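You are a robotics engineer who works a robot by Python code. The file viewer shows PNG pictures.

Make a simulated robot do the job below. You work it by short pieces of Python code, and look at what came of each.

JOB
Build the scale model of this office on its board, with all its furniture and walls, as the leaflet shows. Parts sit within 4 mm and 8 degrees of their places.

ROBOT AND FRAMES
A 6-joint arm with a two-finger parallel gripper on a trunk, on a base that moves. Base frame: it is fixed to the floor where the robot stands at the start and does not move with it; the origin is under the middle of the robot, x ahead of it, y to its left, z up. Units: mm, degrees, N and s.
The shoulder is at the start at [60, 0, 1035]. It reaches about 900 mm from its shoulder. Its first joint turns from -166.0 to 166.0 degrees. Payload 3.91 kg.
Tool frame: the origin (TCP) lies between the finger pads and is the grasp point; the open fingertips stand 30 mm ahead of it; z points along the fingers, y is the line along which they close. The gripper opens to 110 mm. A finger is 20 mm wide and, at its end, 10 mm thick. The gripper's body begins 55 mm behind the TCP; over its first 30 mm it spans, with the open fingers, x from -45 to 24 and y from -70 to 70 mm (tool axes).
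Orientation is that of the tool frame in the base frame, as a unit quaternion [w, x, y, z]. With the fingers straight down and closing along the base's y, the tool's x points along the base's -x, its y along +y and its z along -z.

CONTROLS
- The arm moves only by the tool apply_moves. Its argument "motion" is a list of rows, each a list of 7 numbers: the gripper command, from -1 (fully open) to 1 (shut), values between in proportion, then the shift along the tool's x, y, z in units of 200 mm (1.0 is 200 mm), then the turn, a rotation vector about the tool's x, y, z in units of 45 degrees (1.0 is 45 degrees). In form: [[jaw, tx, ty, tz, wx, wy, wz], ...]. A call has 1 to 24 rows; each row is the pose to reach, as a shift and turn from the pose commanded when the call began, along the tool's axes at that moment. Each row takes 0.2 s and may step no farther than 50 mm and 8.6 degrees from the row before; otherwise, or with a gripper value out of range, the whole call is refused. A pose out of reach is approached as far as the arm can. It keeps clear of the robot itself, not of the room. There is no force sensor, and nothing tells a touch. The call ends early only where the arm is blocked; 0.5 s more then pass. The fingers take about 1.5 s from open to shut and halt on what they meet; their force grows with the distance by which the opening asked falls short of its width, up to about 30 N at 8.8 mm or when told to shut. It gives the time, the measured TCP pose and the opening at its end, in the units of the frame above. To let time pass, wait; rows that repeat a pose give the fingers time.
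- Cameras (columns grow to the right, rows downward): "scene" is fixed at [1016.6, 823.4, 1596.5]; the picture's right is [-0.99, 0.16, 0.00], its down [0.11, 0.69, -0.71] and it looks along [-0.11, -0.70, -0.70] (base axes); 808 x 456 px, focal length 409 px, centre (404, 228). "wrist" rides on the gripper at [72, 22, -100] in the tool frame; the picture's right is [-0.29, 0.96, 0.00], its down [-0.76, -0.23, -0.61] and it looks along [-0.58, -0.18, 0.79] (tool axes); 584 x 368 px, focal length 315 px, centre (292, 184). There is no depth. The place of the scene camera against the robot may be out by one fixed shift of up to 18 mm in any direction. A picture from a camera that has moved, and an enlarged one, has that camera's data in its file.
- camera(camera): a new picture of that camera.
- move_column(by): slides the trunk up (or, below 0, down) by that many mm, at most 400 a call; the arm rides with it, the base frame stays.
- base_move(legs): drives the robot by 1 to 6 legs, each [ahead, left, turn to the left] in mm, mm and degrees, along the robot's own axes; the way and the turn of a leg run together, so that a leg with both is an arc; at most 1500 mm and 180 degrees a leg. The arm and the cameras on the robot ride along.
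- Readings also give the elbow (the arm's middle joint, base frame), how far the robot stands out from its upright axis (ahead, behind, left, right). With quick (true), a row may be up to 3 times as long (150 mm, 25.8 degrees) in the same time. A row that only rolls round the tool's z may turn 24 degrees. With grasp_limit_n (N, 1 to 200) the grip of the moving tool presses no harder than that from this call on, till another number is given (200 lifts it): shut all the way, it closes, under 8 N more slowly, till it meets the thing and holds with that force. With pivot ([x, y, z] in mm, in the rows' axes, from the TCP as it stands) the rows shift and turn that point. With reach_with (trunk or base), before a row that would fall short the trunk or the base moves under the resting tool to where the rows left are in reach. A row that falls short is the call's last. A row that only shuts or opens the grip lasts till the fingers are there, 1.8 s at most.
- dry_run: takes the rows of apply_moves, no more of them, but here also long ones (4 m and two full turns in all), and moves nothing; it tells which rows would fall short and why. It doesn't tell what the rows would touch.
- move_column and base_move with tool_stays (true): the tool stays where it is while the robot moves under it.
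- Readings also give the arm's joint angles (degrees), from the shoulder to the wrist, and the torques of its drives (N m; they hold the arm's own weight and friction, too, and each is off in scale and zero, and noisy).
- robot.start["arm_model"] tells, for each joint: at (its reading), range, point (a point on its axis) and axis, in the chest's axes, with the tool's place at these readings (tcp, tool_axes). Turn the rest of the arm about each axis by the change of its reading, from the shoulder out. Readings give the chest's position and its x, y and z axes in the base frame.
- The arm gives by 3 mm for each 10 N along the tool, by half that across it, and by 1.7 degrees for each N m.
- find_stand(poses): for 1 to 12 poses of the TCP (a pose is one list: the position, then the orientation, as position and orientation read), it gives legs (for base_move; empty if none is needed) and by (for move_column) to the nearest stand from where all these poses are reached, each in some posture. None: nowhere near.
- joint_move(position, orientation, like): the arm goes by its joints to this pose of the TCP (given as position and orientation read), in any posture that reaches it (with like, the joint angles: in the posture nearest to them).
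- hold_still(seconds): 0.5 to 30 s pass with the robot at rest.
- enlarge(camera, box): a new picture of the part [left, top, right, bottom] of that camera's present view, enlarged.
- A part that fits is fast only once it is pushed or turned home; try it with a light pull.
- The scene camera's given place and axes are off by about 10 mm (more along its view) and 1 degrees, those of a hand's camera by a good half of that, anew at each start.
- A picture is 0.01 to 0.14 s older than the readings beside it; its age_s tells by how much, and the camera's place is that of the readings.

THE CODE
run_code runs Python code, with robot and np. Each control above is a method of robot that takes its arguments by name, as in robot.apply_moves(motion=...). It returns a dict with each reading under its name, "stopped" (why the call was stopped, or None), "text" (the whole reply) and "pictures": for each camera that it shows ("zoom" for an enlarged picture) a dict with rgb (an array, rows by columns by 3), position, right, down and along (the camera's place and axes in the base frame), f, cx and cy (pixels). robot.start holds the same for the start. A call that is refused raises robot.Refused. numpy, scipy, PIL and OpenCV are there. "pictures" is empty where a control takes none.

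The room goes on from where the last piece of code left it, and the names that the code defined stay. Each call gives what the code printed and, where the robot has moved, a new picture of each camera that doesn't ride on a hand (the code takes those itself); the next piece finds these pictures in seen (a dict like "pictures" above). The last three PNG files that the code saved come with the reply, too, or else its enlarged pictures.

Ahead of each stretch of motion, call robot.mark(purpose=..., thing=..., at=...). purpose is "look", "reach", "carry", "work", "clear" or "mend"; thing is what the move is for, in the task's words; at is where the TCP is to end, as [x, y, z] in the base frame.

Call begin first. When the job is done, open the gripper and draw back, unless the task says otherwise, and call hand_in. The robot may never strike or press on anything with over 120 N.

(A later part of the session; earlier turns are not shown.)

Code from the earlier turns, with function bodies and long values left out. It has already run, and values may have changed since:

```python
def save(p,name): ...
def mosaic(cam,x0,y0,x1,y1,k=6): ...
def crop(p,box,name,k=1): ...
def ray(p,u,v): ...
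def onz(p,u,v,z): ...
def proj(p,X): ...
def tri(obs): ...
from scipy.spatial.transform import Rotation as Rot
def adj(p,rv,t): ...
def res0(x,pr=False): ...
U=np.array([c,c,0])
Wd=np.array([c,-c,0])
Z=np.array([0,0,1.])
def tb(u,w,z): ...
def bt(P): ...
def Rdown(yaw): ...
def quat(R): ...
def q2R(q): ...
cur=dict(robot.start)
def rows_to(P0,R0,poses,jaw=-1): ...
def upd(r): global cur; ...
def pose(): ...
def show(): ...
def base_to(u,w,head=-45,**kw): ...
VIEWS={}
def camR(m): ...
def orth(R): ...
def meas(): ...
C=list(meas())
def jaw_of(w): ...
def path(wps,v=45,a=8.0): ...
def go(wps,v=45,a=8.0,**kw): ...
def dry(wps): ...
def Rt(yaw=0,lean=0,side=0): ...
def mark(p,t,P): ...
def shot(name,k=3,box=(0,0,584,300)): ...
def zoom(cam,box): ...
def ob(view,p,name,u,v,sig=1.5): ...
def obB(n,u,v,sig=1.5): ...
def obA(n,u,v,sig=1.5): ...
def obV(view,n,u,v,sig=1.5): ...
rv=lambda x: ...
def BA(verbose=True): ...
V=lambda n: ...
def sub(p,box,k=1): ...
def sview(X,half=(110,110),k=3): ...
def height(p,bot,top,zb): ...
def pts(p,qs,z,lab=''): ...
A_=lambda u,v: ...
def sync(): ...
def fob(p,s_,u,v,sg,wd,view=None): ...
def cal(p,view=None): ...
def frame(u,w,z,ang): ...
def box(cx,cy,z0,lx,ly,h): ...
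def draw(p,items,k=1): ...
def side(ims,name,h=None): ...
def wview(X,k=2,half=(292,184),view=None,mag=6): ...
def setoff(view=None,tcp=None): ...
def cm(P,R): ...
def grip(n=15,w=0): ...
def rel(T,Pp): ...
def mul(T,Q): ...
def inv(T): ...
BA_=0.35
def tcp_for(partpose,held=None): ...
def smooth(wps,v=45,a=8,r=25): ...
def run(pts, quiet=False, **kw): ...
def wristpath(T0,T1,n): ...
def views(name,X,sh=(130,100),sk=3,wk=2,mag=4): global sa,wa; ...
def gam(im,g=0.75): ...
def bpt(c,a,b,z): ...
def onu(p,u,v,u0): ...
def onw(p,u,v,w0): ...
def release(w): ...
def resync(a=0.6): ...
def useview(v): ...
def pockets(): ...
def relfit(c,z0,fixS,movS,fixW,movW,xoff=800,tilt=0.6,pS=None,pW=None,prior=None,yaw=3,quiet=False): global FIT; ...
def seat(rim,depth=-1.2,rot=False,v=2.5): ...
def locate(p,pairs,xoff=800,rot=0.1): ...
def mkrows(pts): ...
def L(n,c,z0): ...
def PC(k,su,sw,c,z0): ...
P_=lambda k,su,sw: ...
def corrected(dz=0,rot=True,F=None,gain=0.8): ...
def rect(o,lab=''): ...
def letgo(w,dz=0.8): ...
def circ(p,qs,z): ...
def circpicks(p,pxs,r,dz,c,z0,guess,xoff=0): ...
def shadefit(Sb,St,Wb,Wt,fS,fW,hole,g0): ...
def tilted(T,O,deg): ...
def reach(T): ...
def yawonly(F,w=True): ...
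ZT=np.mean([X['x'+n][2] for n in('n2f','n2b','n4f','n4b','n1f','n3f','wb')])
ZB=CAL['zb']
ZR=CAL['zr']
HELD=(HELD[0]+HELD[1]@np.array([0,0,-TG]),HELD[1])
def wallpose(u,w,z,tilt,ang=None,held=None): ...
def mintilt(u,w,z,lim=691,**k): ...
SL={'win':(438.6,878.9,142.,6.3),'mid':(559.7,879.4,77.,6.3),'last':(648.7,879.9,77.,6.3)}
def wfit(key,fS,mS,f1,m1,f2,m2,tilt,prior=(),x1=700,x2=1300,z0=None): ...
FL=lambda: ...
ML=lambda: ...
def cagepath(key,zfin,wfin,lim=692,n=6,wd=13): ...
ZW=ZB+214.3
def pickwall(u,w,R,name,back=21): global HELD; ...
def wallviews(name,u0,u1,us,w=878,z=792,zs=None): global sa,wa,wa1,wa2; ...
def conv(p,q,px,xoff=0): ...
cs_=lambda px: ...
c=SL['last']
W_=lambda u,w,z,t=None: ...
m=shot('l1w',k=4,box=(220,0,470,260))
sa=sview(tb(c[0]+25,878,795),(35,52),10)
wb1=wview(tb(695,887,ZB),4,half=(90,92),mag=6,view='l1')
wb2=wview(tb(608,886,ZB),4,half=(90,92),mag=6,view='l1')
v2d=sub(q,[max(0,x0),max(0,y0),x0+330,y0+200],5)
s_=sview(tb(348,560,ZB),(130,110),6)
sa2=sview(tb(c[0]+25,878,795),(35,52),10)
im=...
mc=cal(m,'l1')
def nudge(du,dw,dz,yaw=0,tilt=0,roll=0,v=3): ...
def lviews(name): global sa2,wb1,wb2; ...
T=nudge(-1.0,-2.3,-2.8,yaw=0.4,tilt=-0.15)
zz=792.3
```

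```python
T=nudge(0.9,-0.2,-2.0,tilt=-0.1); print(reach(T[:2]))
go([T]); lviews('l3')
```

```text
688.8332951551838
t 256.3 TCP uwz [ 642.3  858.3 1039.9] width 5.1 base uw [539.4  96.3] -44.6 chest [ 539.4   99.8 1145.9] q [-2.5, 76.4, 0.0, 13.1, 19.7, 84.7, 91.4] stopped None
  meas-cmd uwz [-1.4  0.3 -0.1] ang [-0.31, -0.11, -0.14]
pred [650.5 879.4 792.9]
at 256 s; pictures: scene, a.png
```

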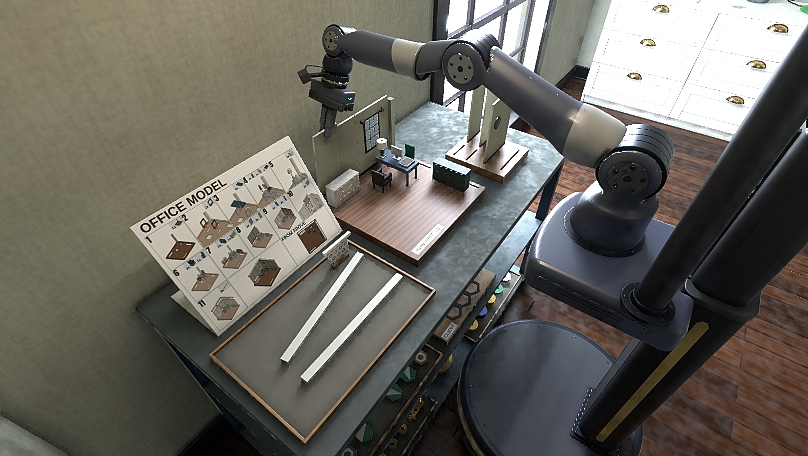

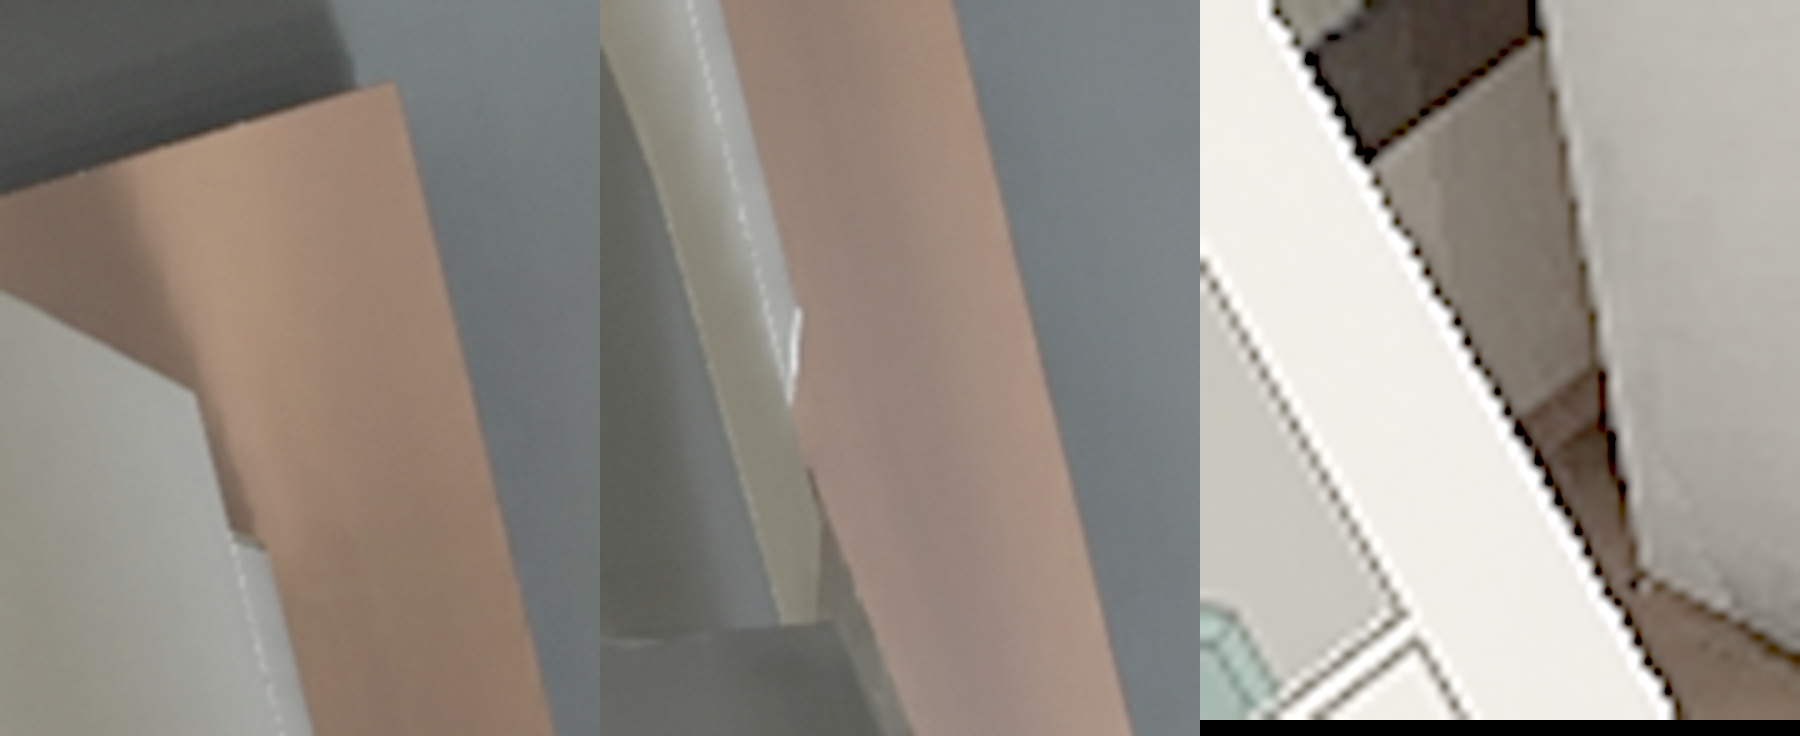

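```python
def lmeas(cor,edge,e2,t1,t2,zz,sc):
    o=pts(wb1,[cor,edge],ZB,'corner, edge'); o2=pts(wb2,[(x-600,y) for x,y in e2],ZB,'edge')
    p1=pts(wb1,[t1],zz,'tongue +u')[0]; p2=pts(wb2,[(t2[0]-600,t2[1])],zz,'tongue -u')[0]
    E=np.polyfit(np.r_[o[:,0],o2[:,0]],np.r_[o[:,1],o2[:,1]],1)
    print('du',round((p1[0]+p2[0])/2-(o[0][0]-17.2-38.5),2),'dw +u end',round(p1[1]-(np.polyval(E,p1[0])-11.7-0.4),2),'dw -u end',round(p2[1]-(np.polyval(E,p2[0])-11.7-0.4),2))
    print([bt(onw(sa2,x-1200,y,877.3)).round(1).tolist() for x,y in sc])
lmeas((394,82),(554,736),[(955,0),(1133,736)],(268,550),(801,308),791.5,[(1528,423),(1596,368)])
```

```text
corner, edge [[705.6, 893.1, 789.7], [676.4, 893.0, 789.7]]
edge [[624.7, 892.9, 789.7], [587.0, 892.6, 789.7]]
tongue +u [[687.8, 882.3, 791.5]]
tongue -u [[612.5, 882.0, 791.5]]
du 0.25 dw +u end 1.37 dw -u end 1.33
[[673.3, 877.3, 791.0], [668.3, 877.3, 791.2]]
at 256 s; pictures: none, as the robot has not moved
```

```python
t0=np.array(cur['joint torques'])
go([nudge(0,-1.1,-0.8),nudge(0,-1.3,-2.8,tilt=-0.15)]); lviews('l4'); print(np.round(np.array(cur['joint torques'])-t0,2),reach(C))
```

```text
t 257.3 TCP uwz [ 641.9  857.7 1038.2] width 5.1 base uw [539.4  96.3] -44.6 chest [ 539.4   99.8 1145.9] q [-2.5, 77.1, 0.0, 12.2, 19.7, 85.5, 91.7] stopped None
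  meas-cmd uwz [-1.6  0.2  0.4] ang [0.09, -0.16, -0.1]
pred [650.1 876.2 790.4]
[-0.3 -0.3  0.  -0.1  0.1  0.4  0.1] 688.2776293112111
at 257 s; pictures: scene, a.png
```

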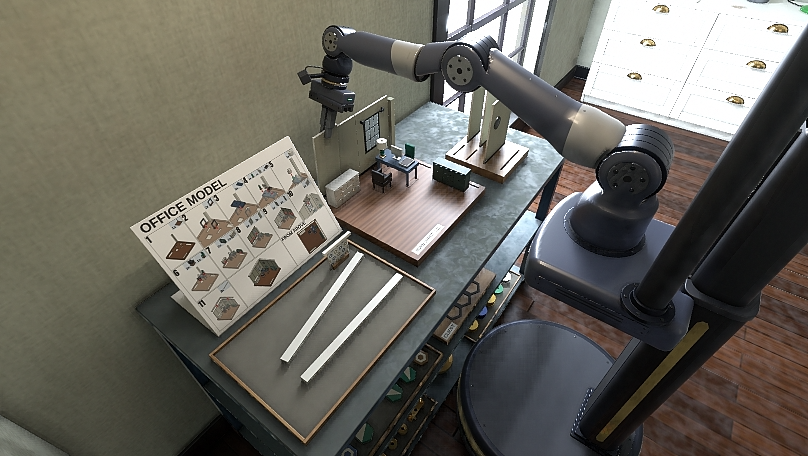

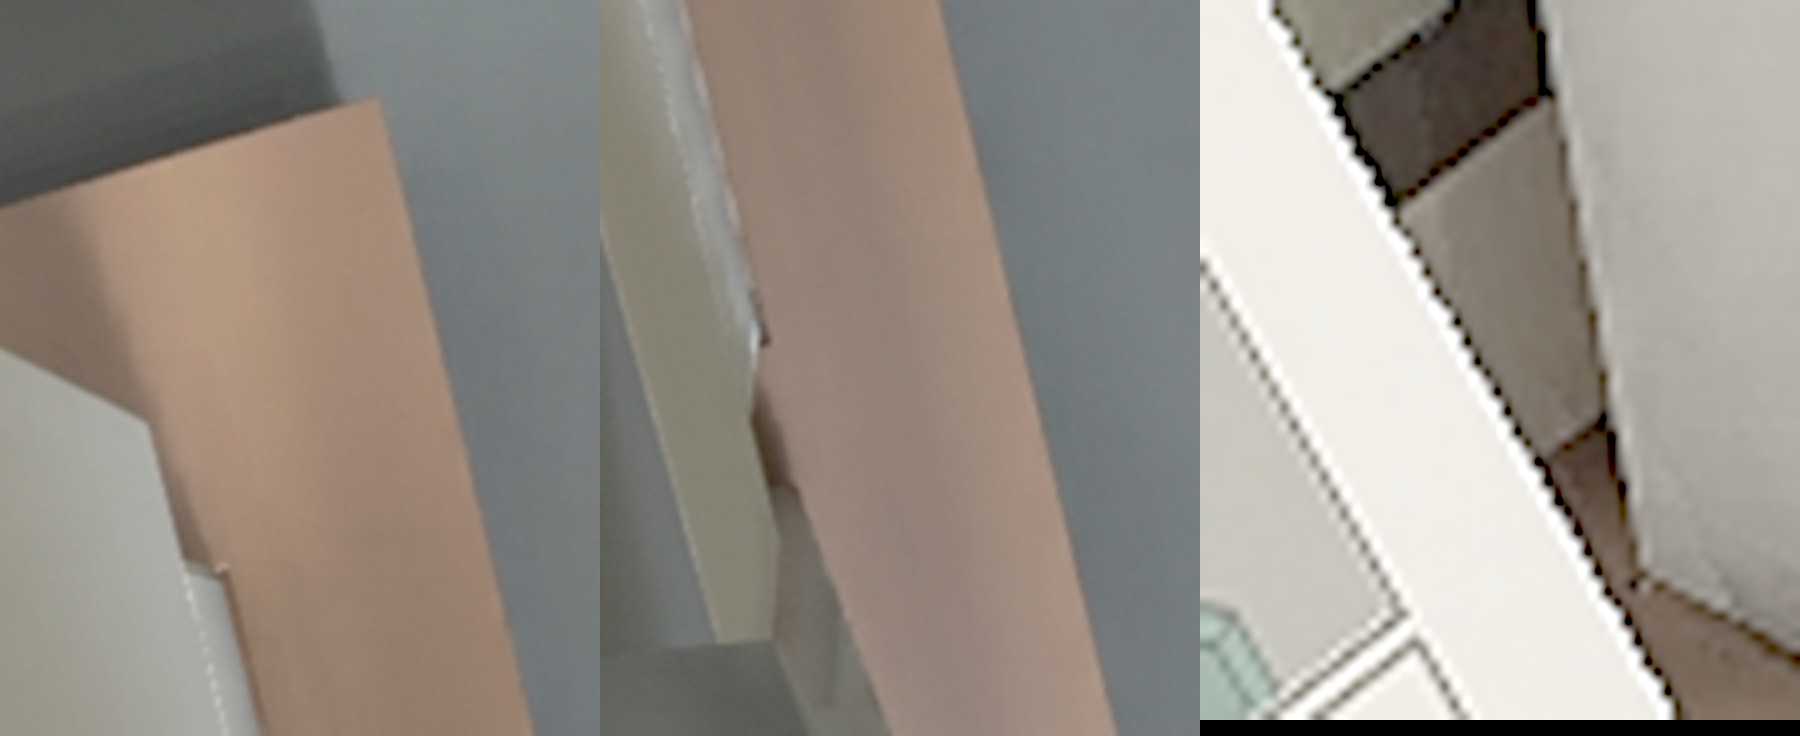

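```python
t0=np.array(cur['joint torques'])
T=nudge(0,0.5,-5.5,tilt=-0.5,v=2.5); print(reach(T[:2]))
go([T]); lviews('l5'); print(np.round(np.array(cur['joint torques'])-t0,2),reach(C))
```

```text
691.965043416332
t 258.2 TCP uwz [ 641.7  859.6 1032.7] width 5.1 base uw [539.4  96.3] -44.6 chest [ 539.4   99.8 1145.9] q [-2.5, 78.4, 0.0, 10.3, 19.7, 86.2, 92.0] stopped None
  meas-cmd uwz [-2.  -0.6  0.1] ang [-0.16, -0.14, -0.23]
pred [649.7 877.1 784.7]
[ 0.2  0.5 -0.1 -0.1 -0.1 -0.2 -0.1] 691.965043416332
at 258 s; pictures: scene, a.png
```

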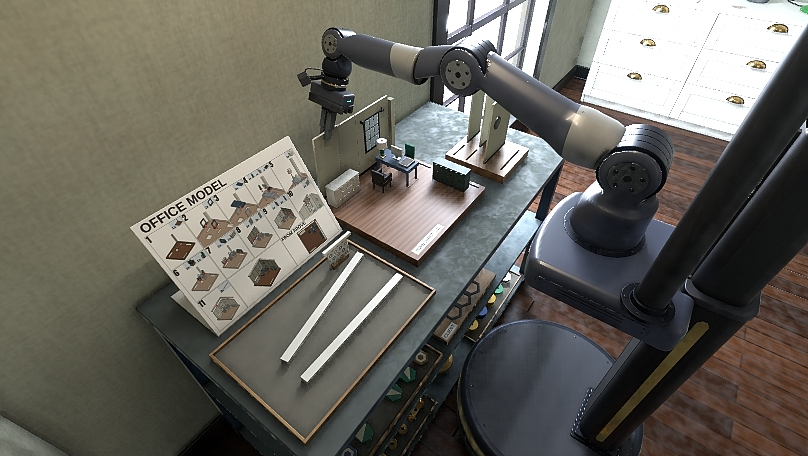

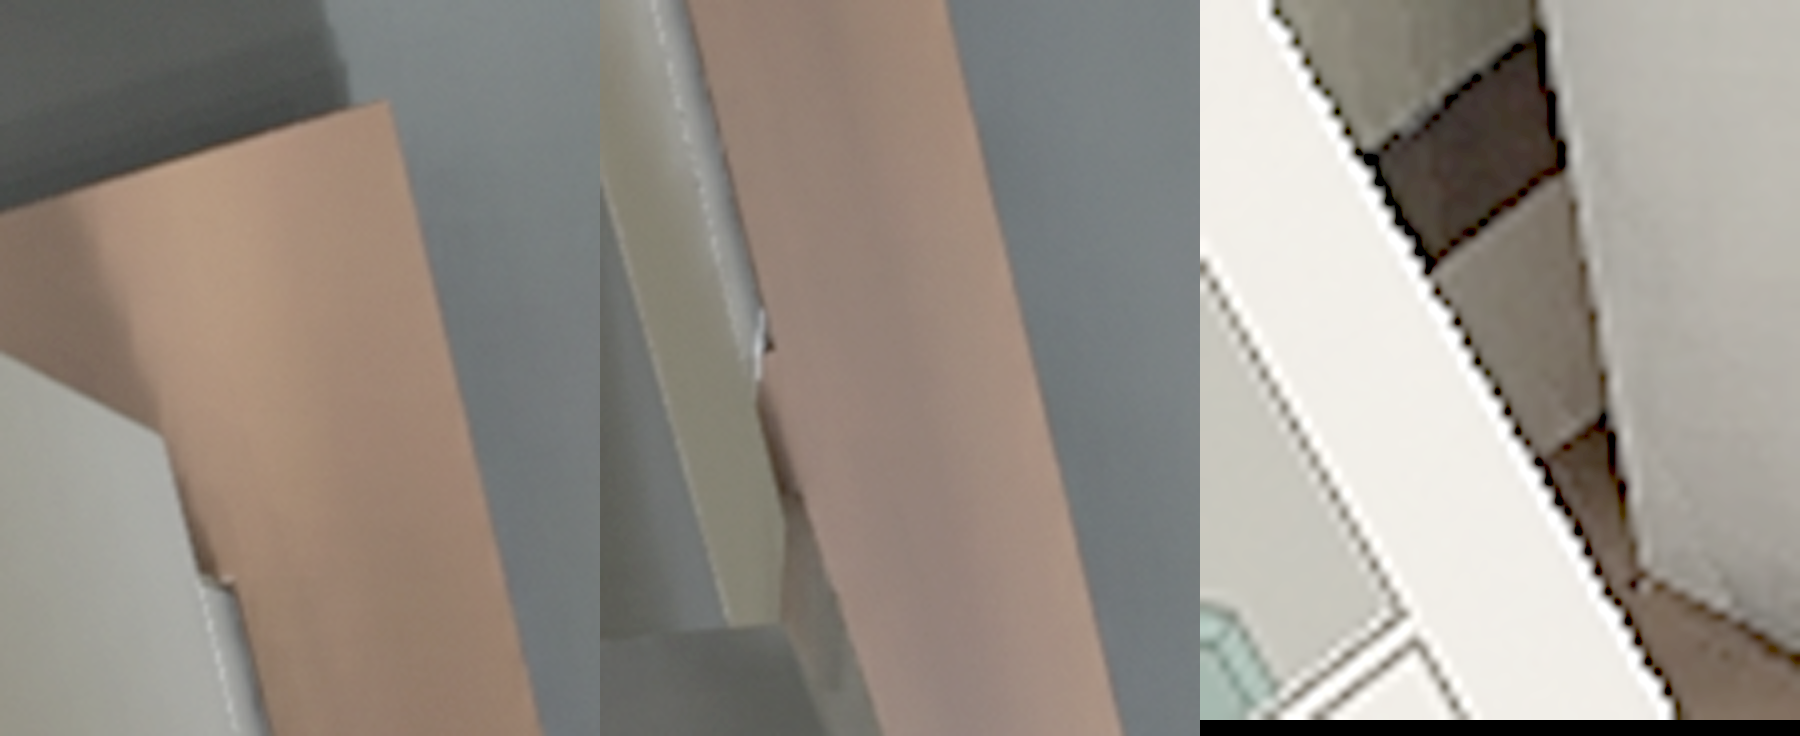

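```python
mark('work','back wall (last narrow one)',tb(641,876,1015))
release(13)
go(cagepath('last',995.0,878.8)); lviews('l6')
s_=sview(tb(610,878,995),(130,100),4); save(s_,'b.png')
```

```text
width 13.1
from [ 648.6  860.8 1012.4] extra tilt 4.15
t 260.4 TCP uwz [ 642.   875.9 1014.4] width 13.1 base uw [539.4  96.3] -44.6 chest [ 539.3   99.8 1145.9] q [-2.4, 80.4, 0.0, 9.5, 20.0, 81.3, 90.1] stopped None
  meas-cmd uwz [ 0.6  0.1 -0.2] ang [-0.03, 0.11, -0.02]
pred [650.9 911.3 768.8]
at 261 s; pictures: scene, a.png, b.png
```

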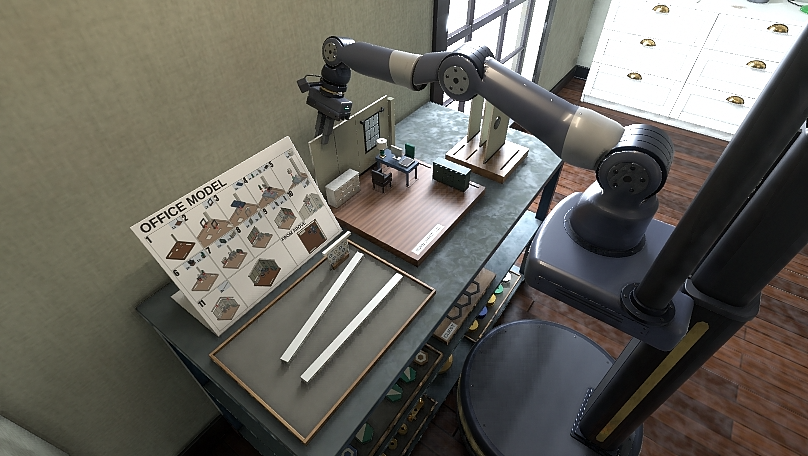

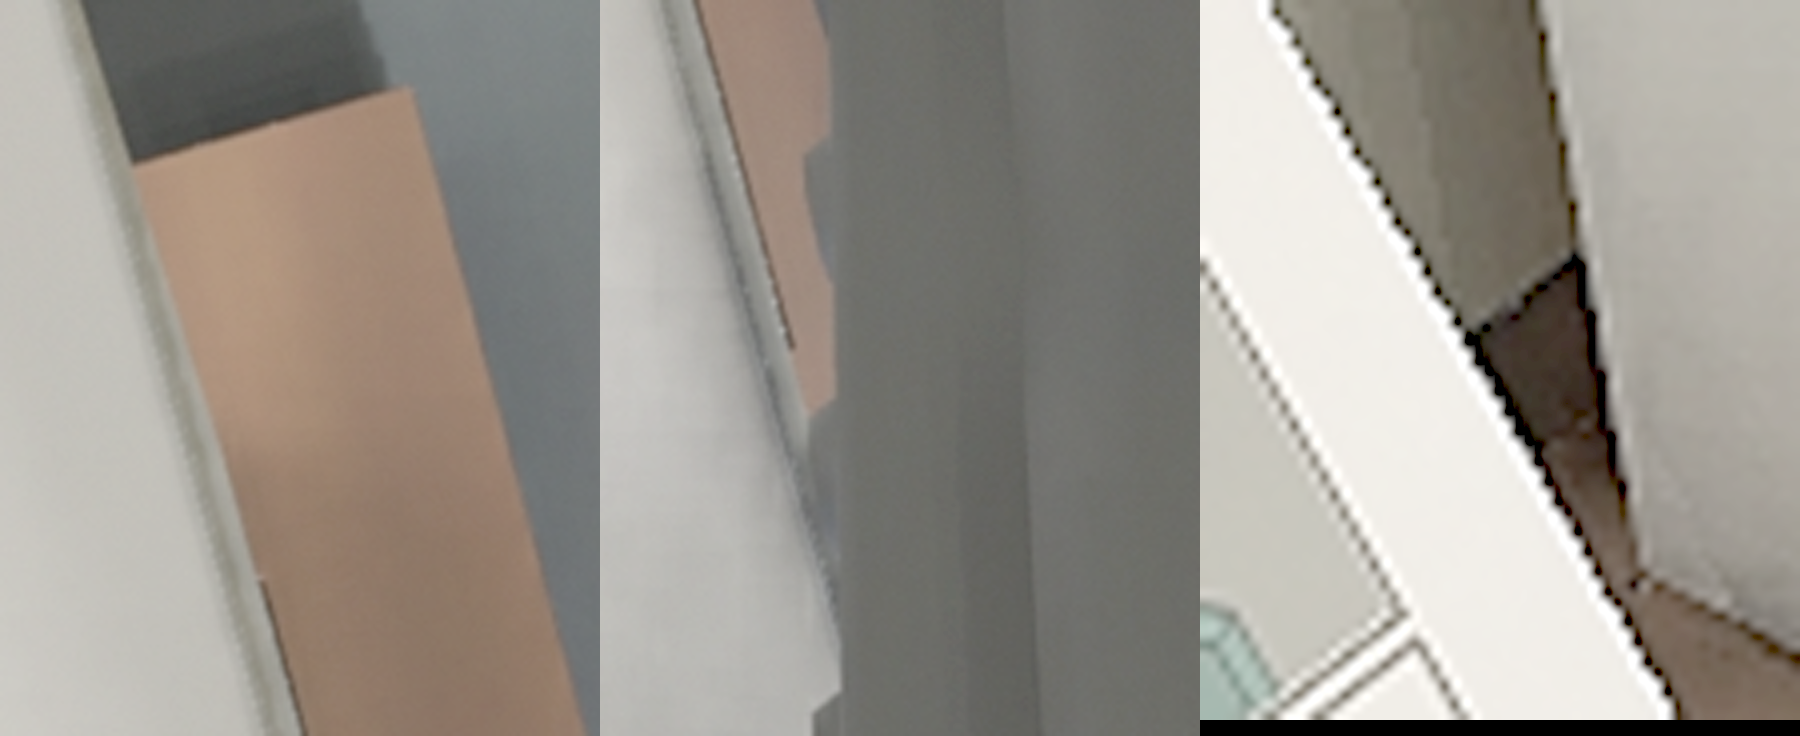

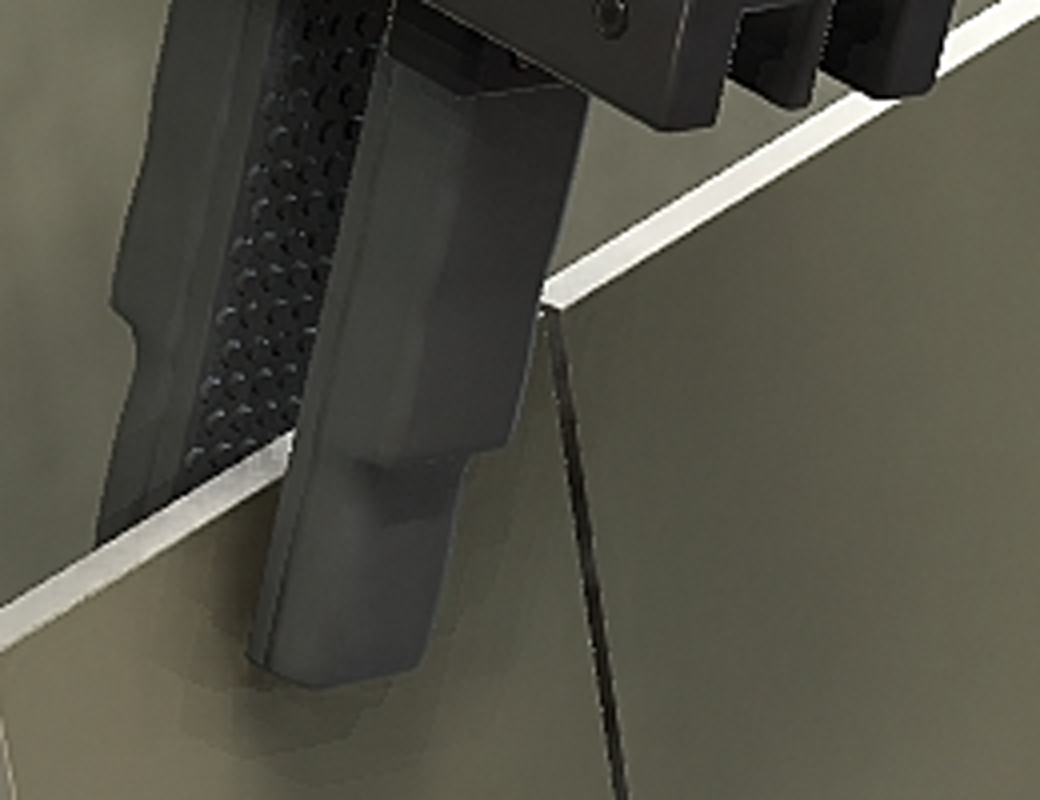

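```python
P1=C[0]+Z*37+tb(-4,-7,0)
mark('clear','back wall (last narrow one)',P1)
release(28); resync()
print(reach((P1,C[1])))
go([(P1,C[1],28,14)])
RC_=Rt(89.8,-8); Gp=tb(141.3,582.9,996); Ph=Gp-57*RC_[:,2]
mark('reach','right wall with the mirror',Ph)
Tm_=(tb(410,715,1085),Rt(0,0))
print(reach(Tm_),reach((Ph,RC_)))
go([Tm_+(28,),(Ph,RC_,28)],a=8.3)
print(bt(meas()[0]))
m=shot('c1',k=3,box=(0,0,584,300)); save(m,'a.png')
s_=sview(tb(151,583,1000),(200,150),3); save(s_,'b.png')
```

```text
width 27.7
689.1221232006337
t 262.5 TCP uwz [ 637.2  870.2 1050.6] width 27.7 base uw [539.4  96.3] -44.6 chest [ 539.3   99.8 1145.9] q [-2.1, 76.4, 0.0, 11.4, 19.9, 83.5, 90.5] stopped None
  meas-cmd uwz [-0.3  0.5 -0.6] ang [-0.02, -0.04, -0.02]
588.1006172098461 567.5251475586376
t 267.9 TCP uwz [ 149.1  583.3 1052.7] width 27.7 base uw [539.4  96.3] -44.6 chest [ 538.3   98.6 1146. ] q [40.7, 48.9, 0.0, 62.5, -6.8, 63.5, -127.6] stopped None
  meas-cmd uwz [-0.2  0.4 -0. ] ang [0.04, -0.07, 0.13]
[ 149.   583.4 1052.4]
at 268 s; pictures: scene, a.png, b.png
```

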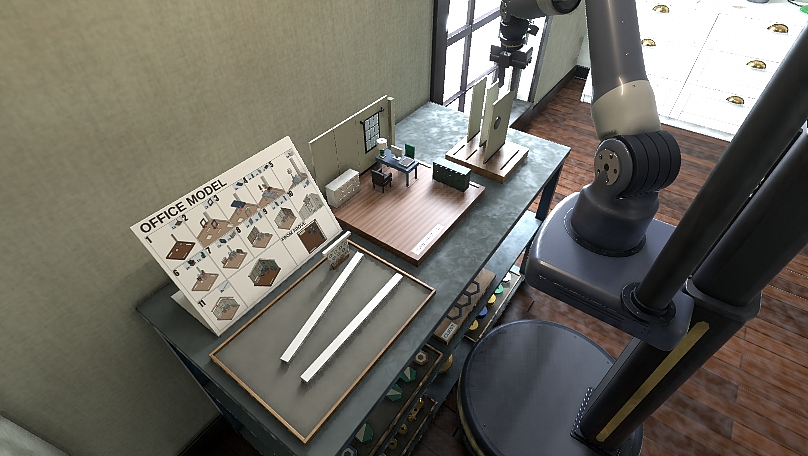

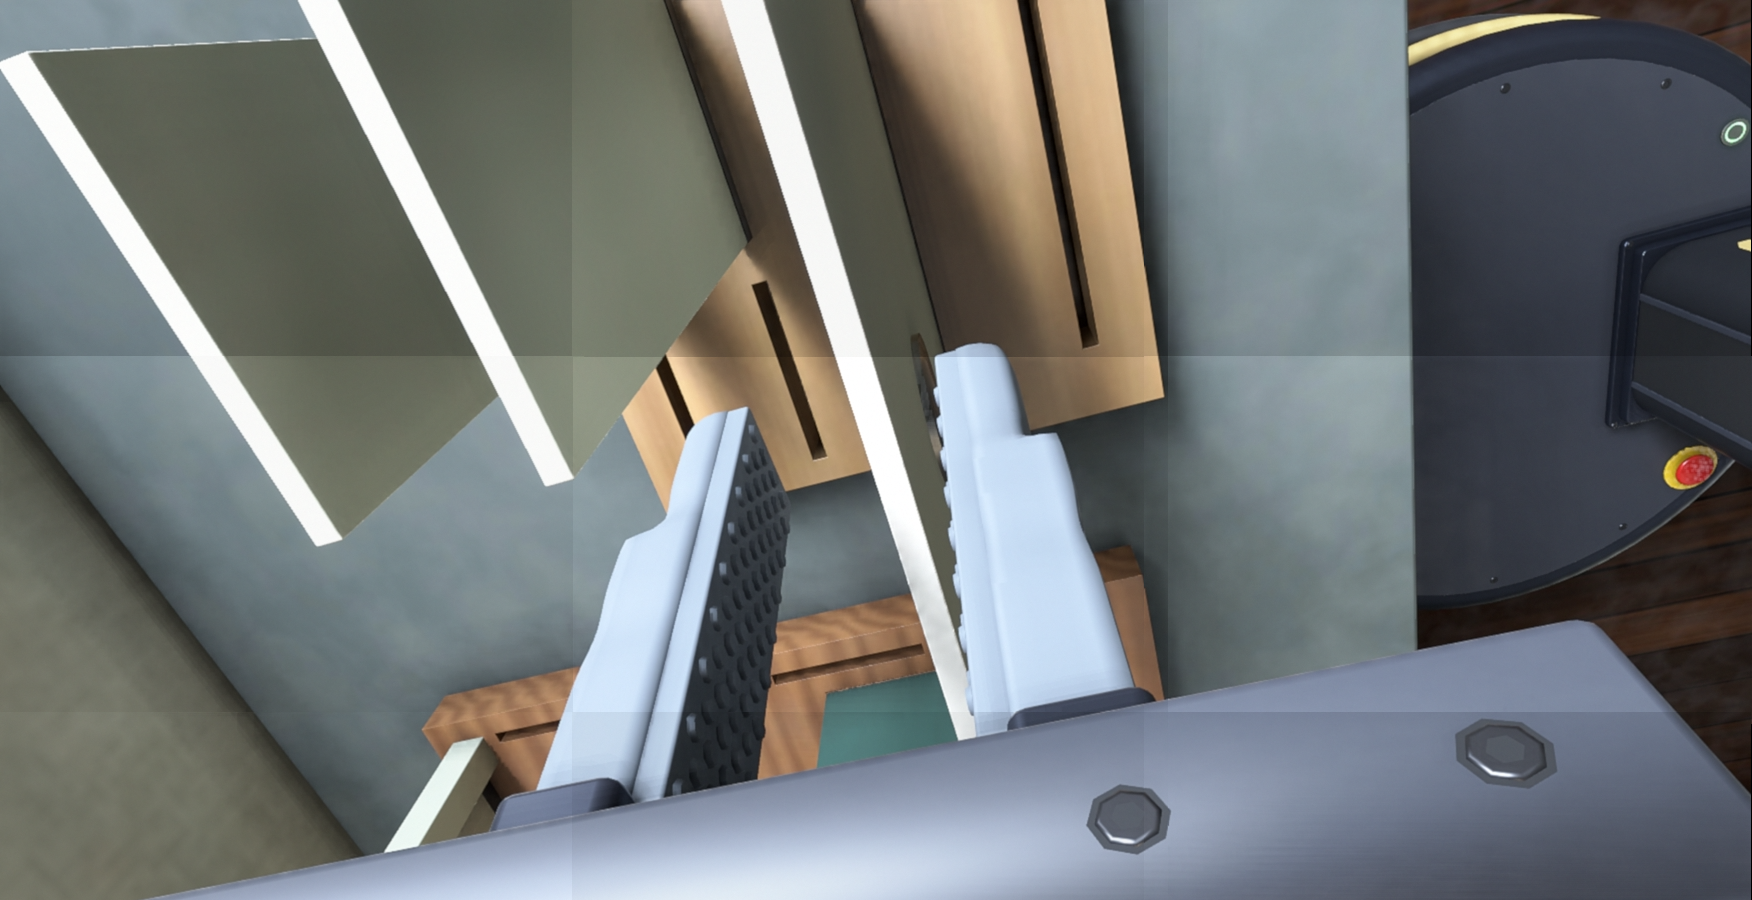

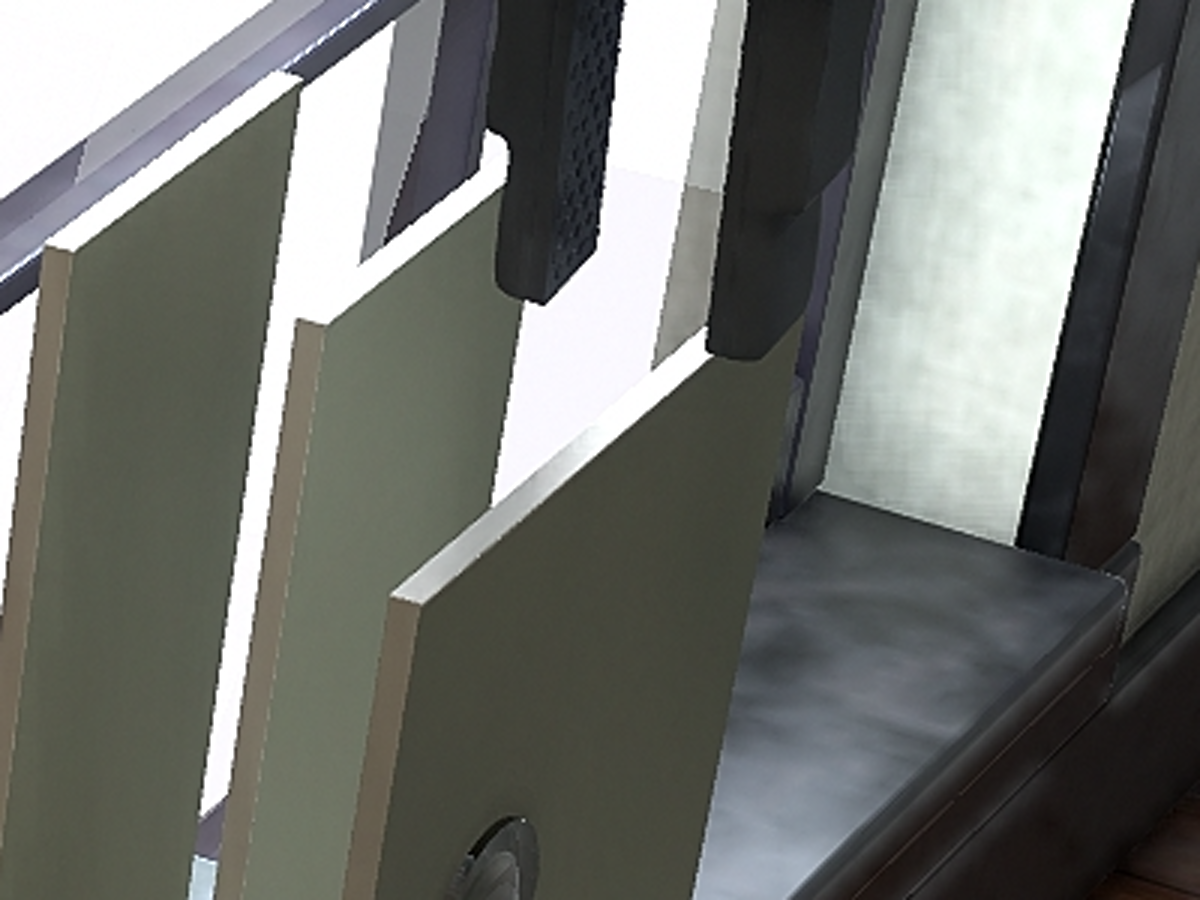

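```python
mc=cal(m)
pts(mc,[(721,0),(765,0),(959,740),(842,380),(878,380)],ZT,'clock top')
pts(mc,[(544,486),(573,478),(299,0),(337,0)],ZT,'N2'); pts(mc,[(318,546),(341,540),(0,62),(30,52)],ZT,'N4')
pts(mc,[(855,0),(941,340),(1083,349),(1098,345),(1164,398),(752,286),(767,282),(812,461),(826,457)],ZR,'clock foot, empty slot end, rack corner, N1 slot')
pts(s_,[(390,598),(420,604)],ZT,'scene clock end')
```

```text
clock top [[82.2, 586.0, 1004.9], [83.9, 579.9, 1004.9], [224.5, 586.2, 1004.9], [141.0, 586.3, 1004.9], [142.6, 580.3, 1004.9]]
N2 [[145.8, 645.9, 1004.9], [145.7, 639.9, 1004.9], [64.8, 645.2, 1004.9], [66.4, 639.8, 1004.9]]
N4 [[145.9, 695.0, 1004.9], [145.9, 689.8, 1004.9], [58.8, 694.3, 1004.9], [59.0, 688.8, 1004.9]]
clock foot, empty slot end, rack corner, N1 slot [[83.1, 579.7, 790.6], [204.9, 581.0, 790.6], [223.6, 527.5, 790.6], [223.6, 521.5, 790.6], [252.8, 499.5, 790.6], [164.1, 646.7, 790.6], [164.2, 640.5, 790.6], [241.5, 647.5, 790.6], [241.3, 641.1, 790.6]]
scene clock end [[228.8, 584.8, 1004.9], [227.9, 579.8, 1004.9]]
at 268 s; pictures: none, as the robot has not moved
```

```python
pickwall(137.5,583.0,RC_,'right wall with the mirror')
HELD=mul(HELD,(np.array([14.0,0,0]),np.eye(3)))
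print(bt(mul(meas(),HELD)[0]))
SL['clock']=(347.0,785.9,142,6.3); SL['r2']=(348.05,664.7,77,6.3); SL['r3']=(348.9,576,77,6.3)
AR=90.42
Wr=lambda u,w,z,ang=AR: tcp_for(frame(u,w,z,ang))
Tfin=Wr(347,784.5,ZB+7); print(reach(Tfin))
mark('carry','right wall with the mirror',Tfin[0])
go([(C[0]+Z*10,C[1],None,5),(C[0]+Z*36,C[1],None,13)])
views('c0',tb(215,583,800),sh=(130,130),sk=3,wk=2,mag=4); wa=wview(tb(95,580,800),2,mag=4,view='c0'); side([gam(sa['rgb']),gam(wa['rgb'],0.7)],'a.png')
```

```text
t 269.4 TCP uwz [ 142.1  583.6 1018.7] width 20.1 base uw [539.4  96.3] -44.6 chest [ 538.2   98.6 1146. ] q [41.1, 52.6, 0.0, 62.3, -7.1, 60.0, -127.5] stopped None
  meas-cmd uwz [1.4 0.8 1.7] ang [0.1, 0.05, 0.12]
width 5.0 None
[152.2 583.1 767.7]
680.8597373871584
t 271.4 TCP uwz [ 139.9  583.3 1054. ] width 5.0 base uw [539.4  96.3] -44.6 chest [ 538.2   98.6 1146. ] q [41.3, 50.0, 0.0, 60.5, -6.8, 64.4, -128.3] stopped None
  meas-cmd uwz [-0.8  0.3  1. ] ang [0.13, -0.01, 0.15]
at 271 s; pictures: scene, a.png
```

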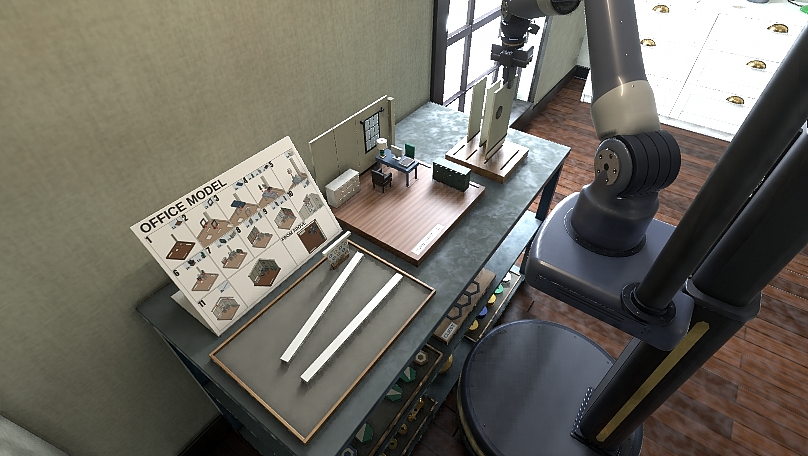

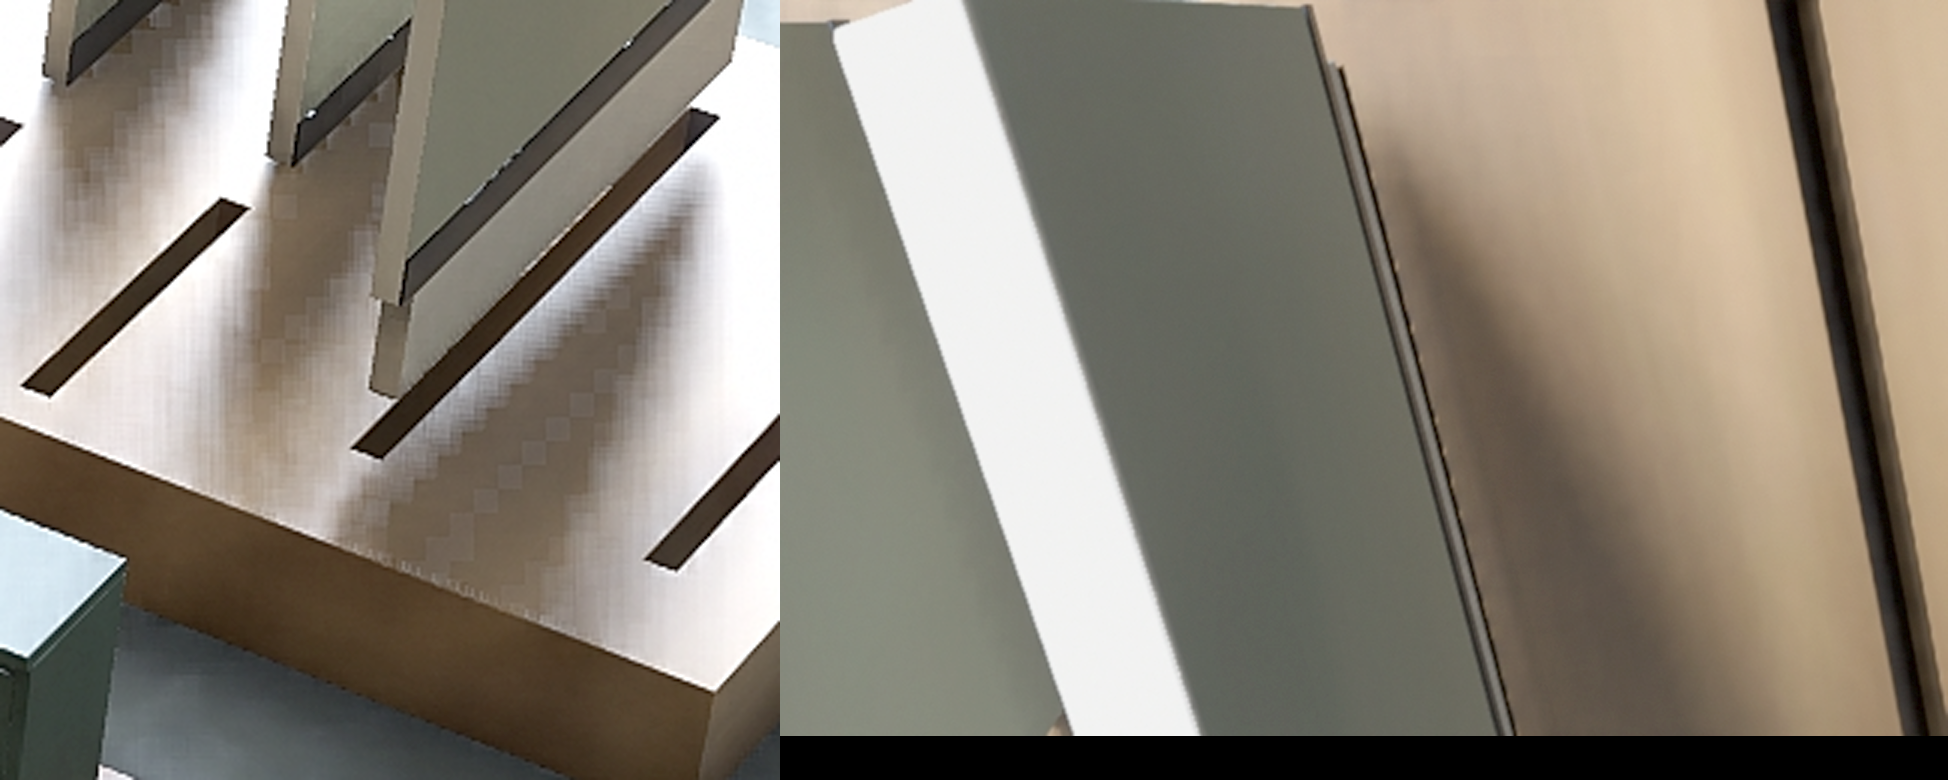

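```python
wps=[Wr(240,598,812,42),Wr(285,670,812,AR),Wr(340,776,808)+(None,30),Wr(346.6,783.5,ZB+9)+(None,10),Wr(347,784.8,ZB+6)+(None,4)]
print([round(reach(w_[:2])) for w_ in wps])
go(wps,v=35,a=7)
def rviews(name,key,wa_=None,wb_=None,sw=None,sz=795):
    global wb1,wb2,sa2
    c_=SL[key]; VIEWS[name]=dict(tcp=meas())
    wb1=wview(tb(c_[0]+3,wa_ or c_[1]-c_[2]/2+6,ZB),4,half=(75,92),mag=6,view=name); wb2=wview(tb(c_[0]+3,wb_ or c_[1]+20,ZB),4,half=(75,92),mag=6,view=name)
    sa2=sview(tb(c_[0],sw or c_[1]-c_[2]/2+10,sz),(50,52),7)
    side([gam(wb1['rgb'],0.6),gam(wb2['rgb'],0.6),gam(sa2['rgb'],0.5)],'a.png'); print('pred',bt(mul(VIEWS[name]['tcp'],HELD)[0]),[x['rgb'].shape[1] for x in (wb1,wb2,sa2)])
rviews('c2','clock')
```

```text
[548, 600, 677, 680, 681]
t 275.6 TCP uwz [ 348.   775.9 1047.7] width 5.0 base uw [539.3  96.2] -44.6 chest [ 538.7   99.  1146.1] q [16.8, 72.1, 0.0, 18.9, -2.1, 96.6, -16.3] stopped None
  meas-cmd uwz [ 0.9  0.4 -0.1] ang [0.03, 0.04, -0.08]
pred [348.1 785.1 795.5] [600, 600, 700]
at 276 s; pictures: scene, a.png
```

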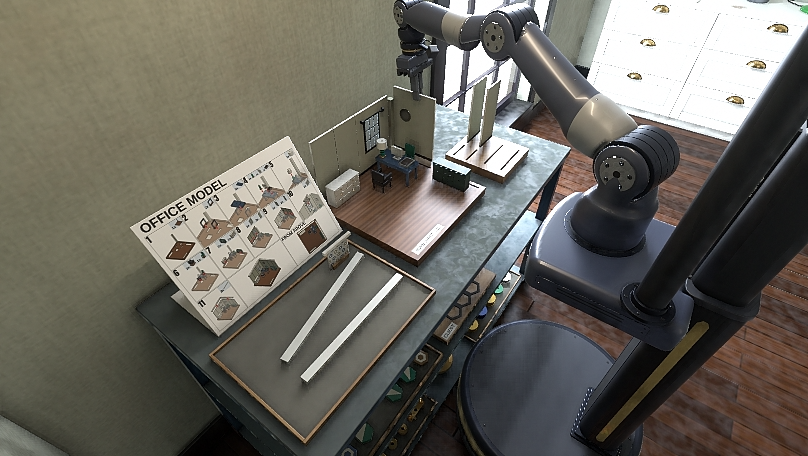

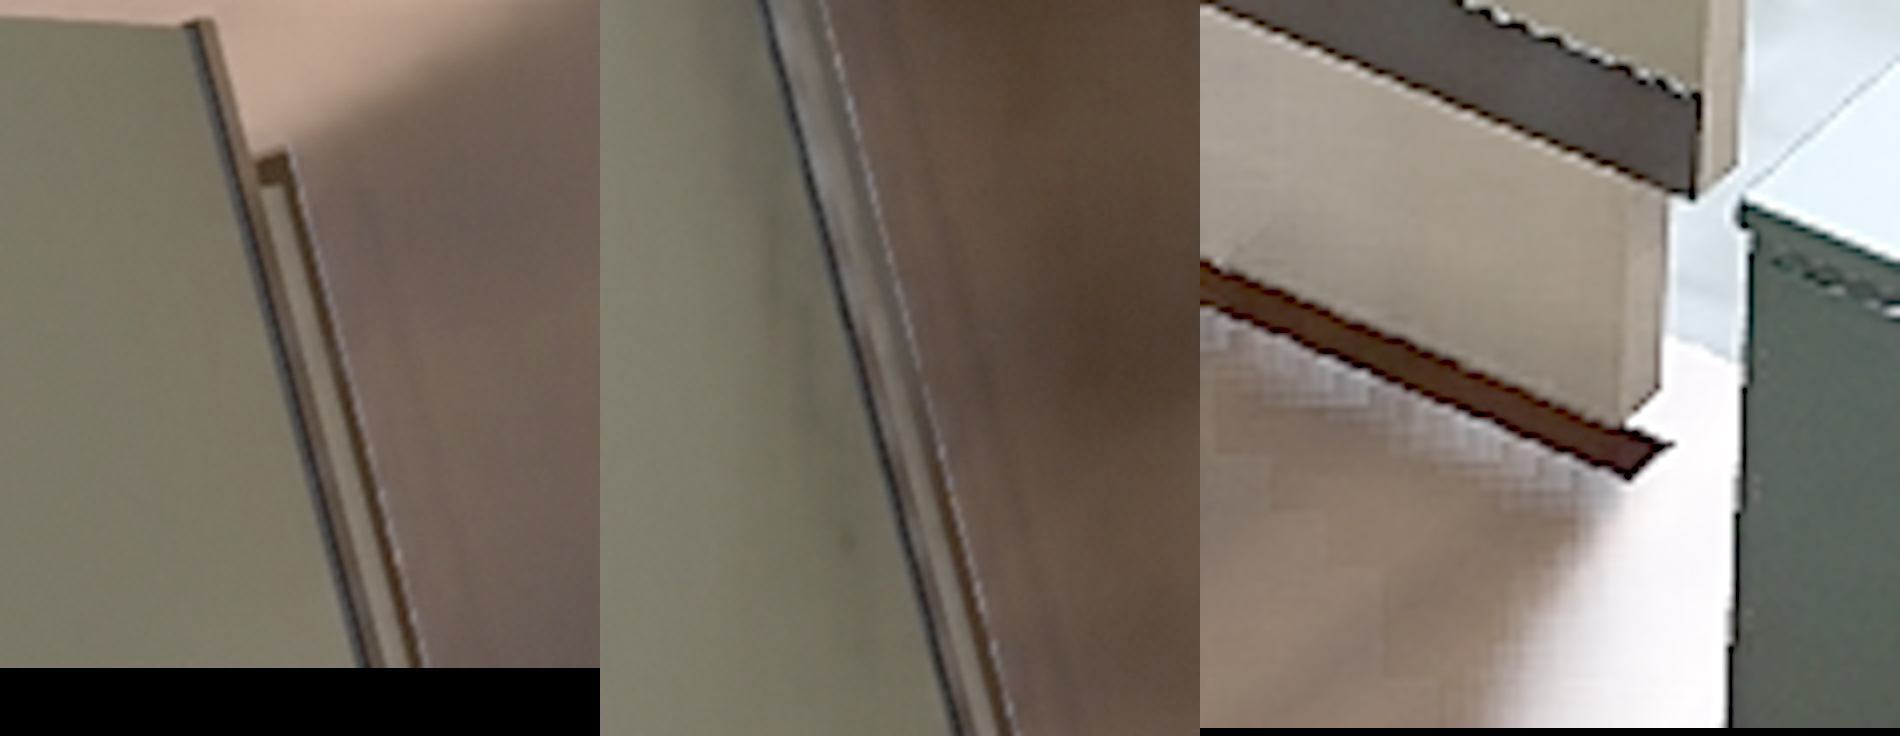

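```python
def rmeas(sl1,tg1,sl2,tg2,ssl,stg,zz,half=0.75):
    s1=pts(wb1,sl1,ZB,'slot'); t1=pts(wb1,tg1,zz,'tongue')
    if sl2: s1=np.vstack([s1,pts(wb2,[(x-600,y) for x,y in sl2],ZB,'slot')]); t1=np.vstack([t1,pts(wb2,[(x-600,y) for x,y in tg2],zz,'tongue')])
    E=np.polyfit(s1[:,1],s1[:,0],1)
    print('du along tongue',[(round(p_[1]),round(p_[0]-(np.polyval(E,p_[1])-0.4),2)) for p_ in t1],'dw',round(t1[0][1]-s1[0][1]-half,2))
    if ssl:
        A=bt(onz(sa2,ssl[0]-1200,ssl[1],ZB)); B=bt(onu(sa2,stg[0]-1200,stg[1],A[0]+t1[0][0]-s1[0][0])); print('scene slot',A,'tongue',B,'dw',round(B[1]-A[1]-half,2),'height',round(B[2]-ZB,2))
rmeas([(287,151),(426,667)],[(276,184),(405,667)],[(824,0),(1018,736)],[(998,736)],(1630,482),(1622,424),795.5)
m=shot('c2w',k=3,box=(150,0,420,260)); m['view']='c2'; s_=sview(tb(350,862,960),(110,140),4); side([m['rgb'],s_['rgb']],'a.png')
```

```text
slot [[351.1, 715.4, 789.7], [351.1, 735.8, 789.7]]
tongue [[350.6, 716.5, 795.5], [350.6, 735.2, 795.5]]
slot [[350.9, 788.3, 789.7], [350.7, 824.5, 789.7]]
tongue [[350.1, 822.5, 795.5]]
du along tongue [(716, np.float64(-0.09)), (735, np.float64(-0.11)), (823, np.float64(-0.23))] dw 0.29
scene slot [350.4 715.6 789.7] tongue [350.  716.8 794.4] dw 0.52 height 4.74
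at 276 s; pictures: a.png
```

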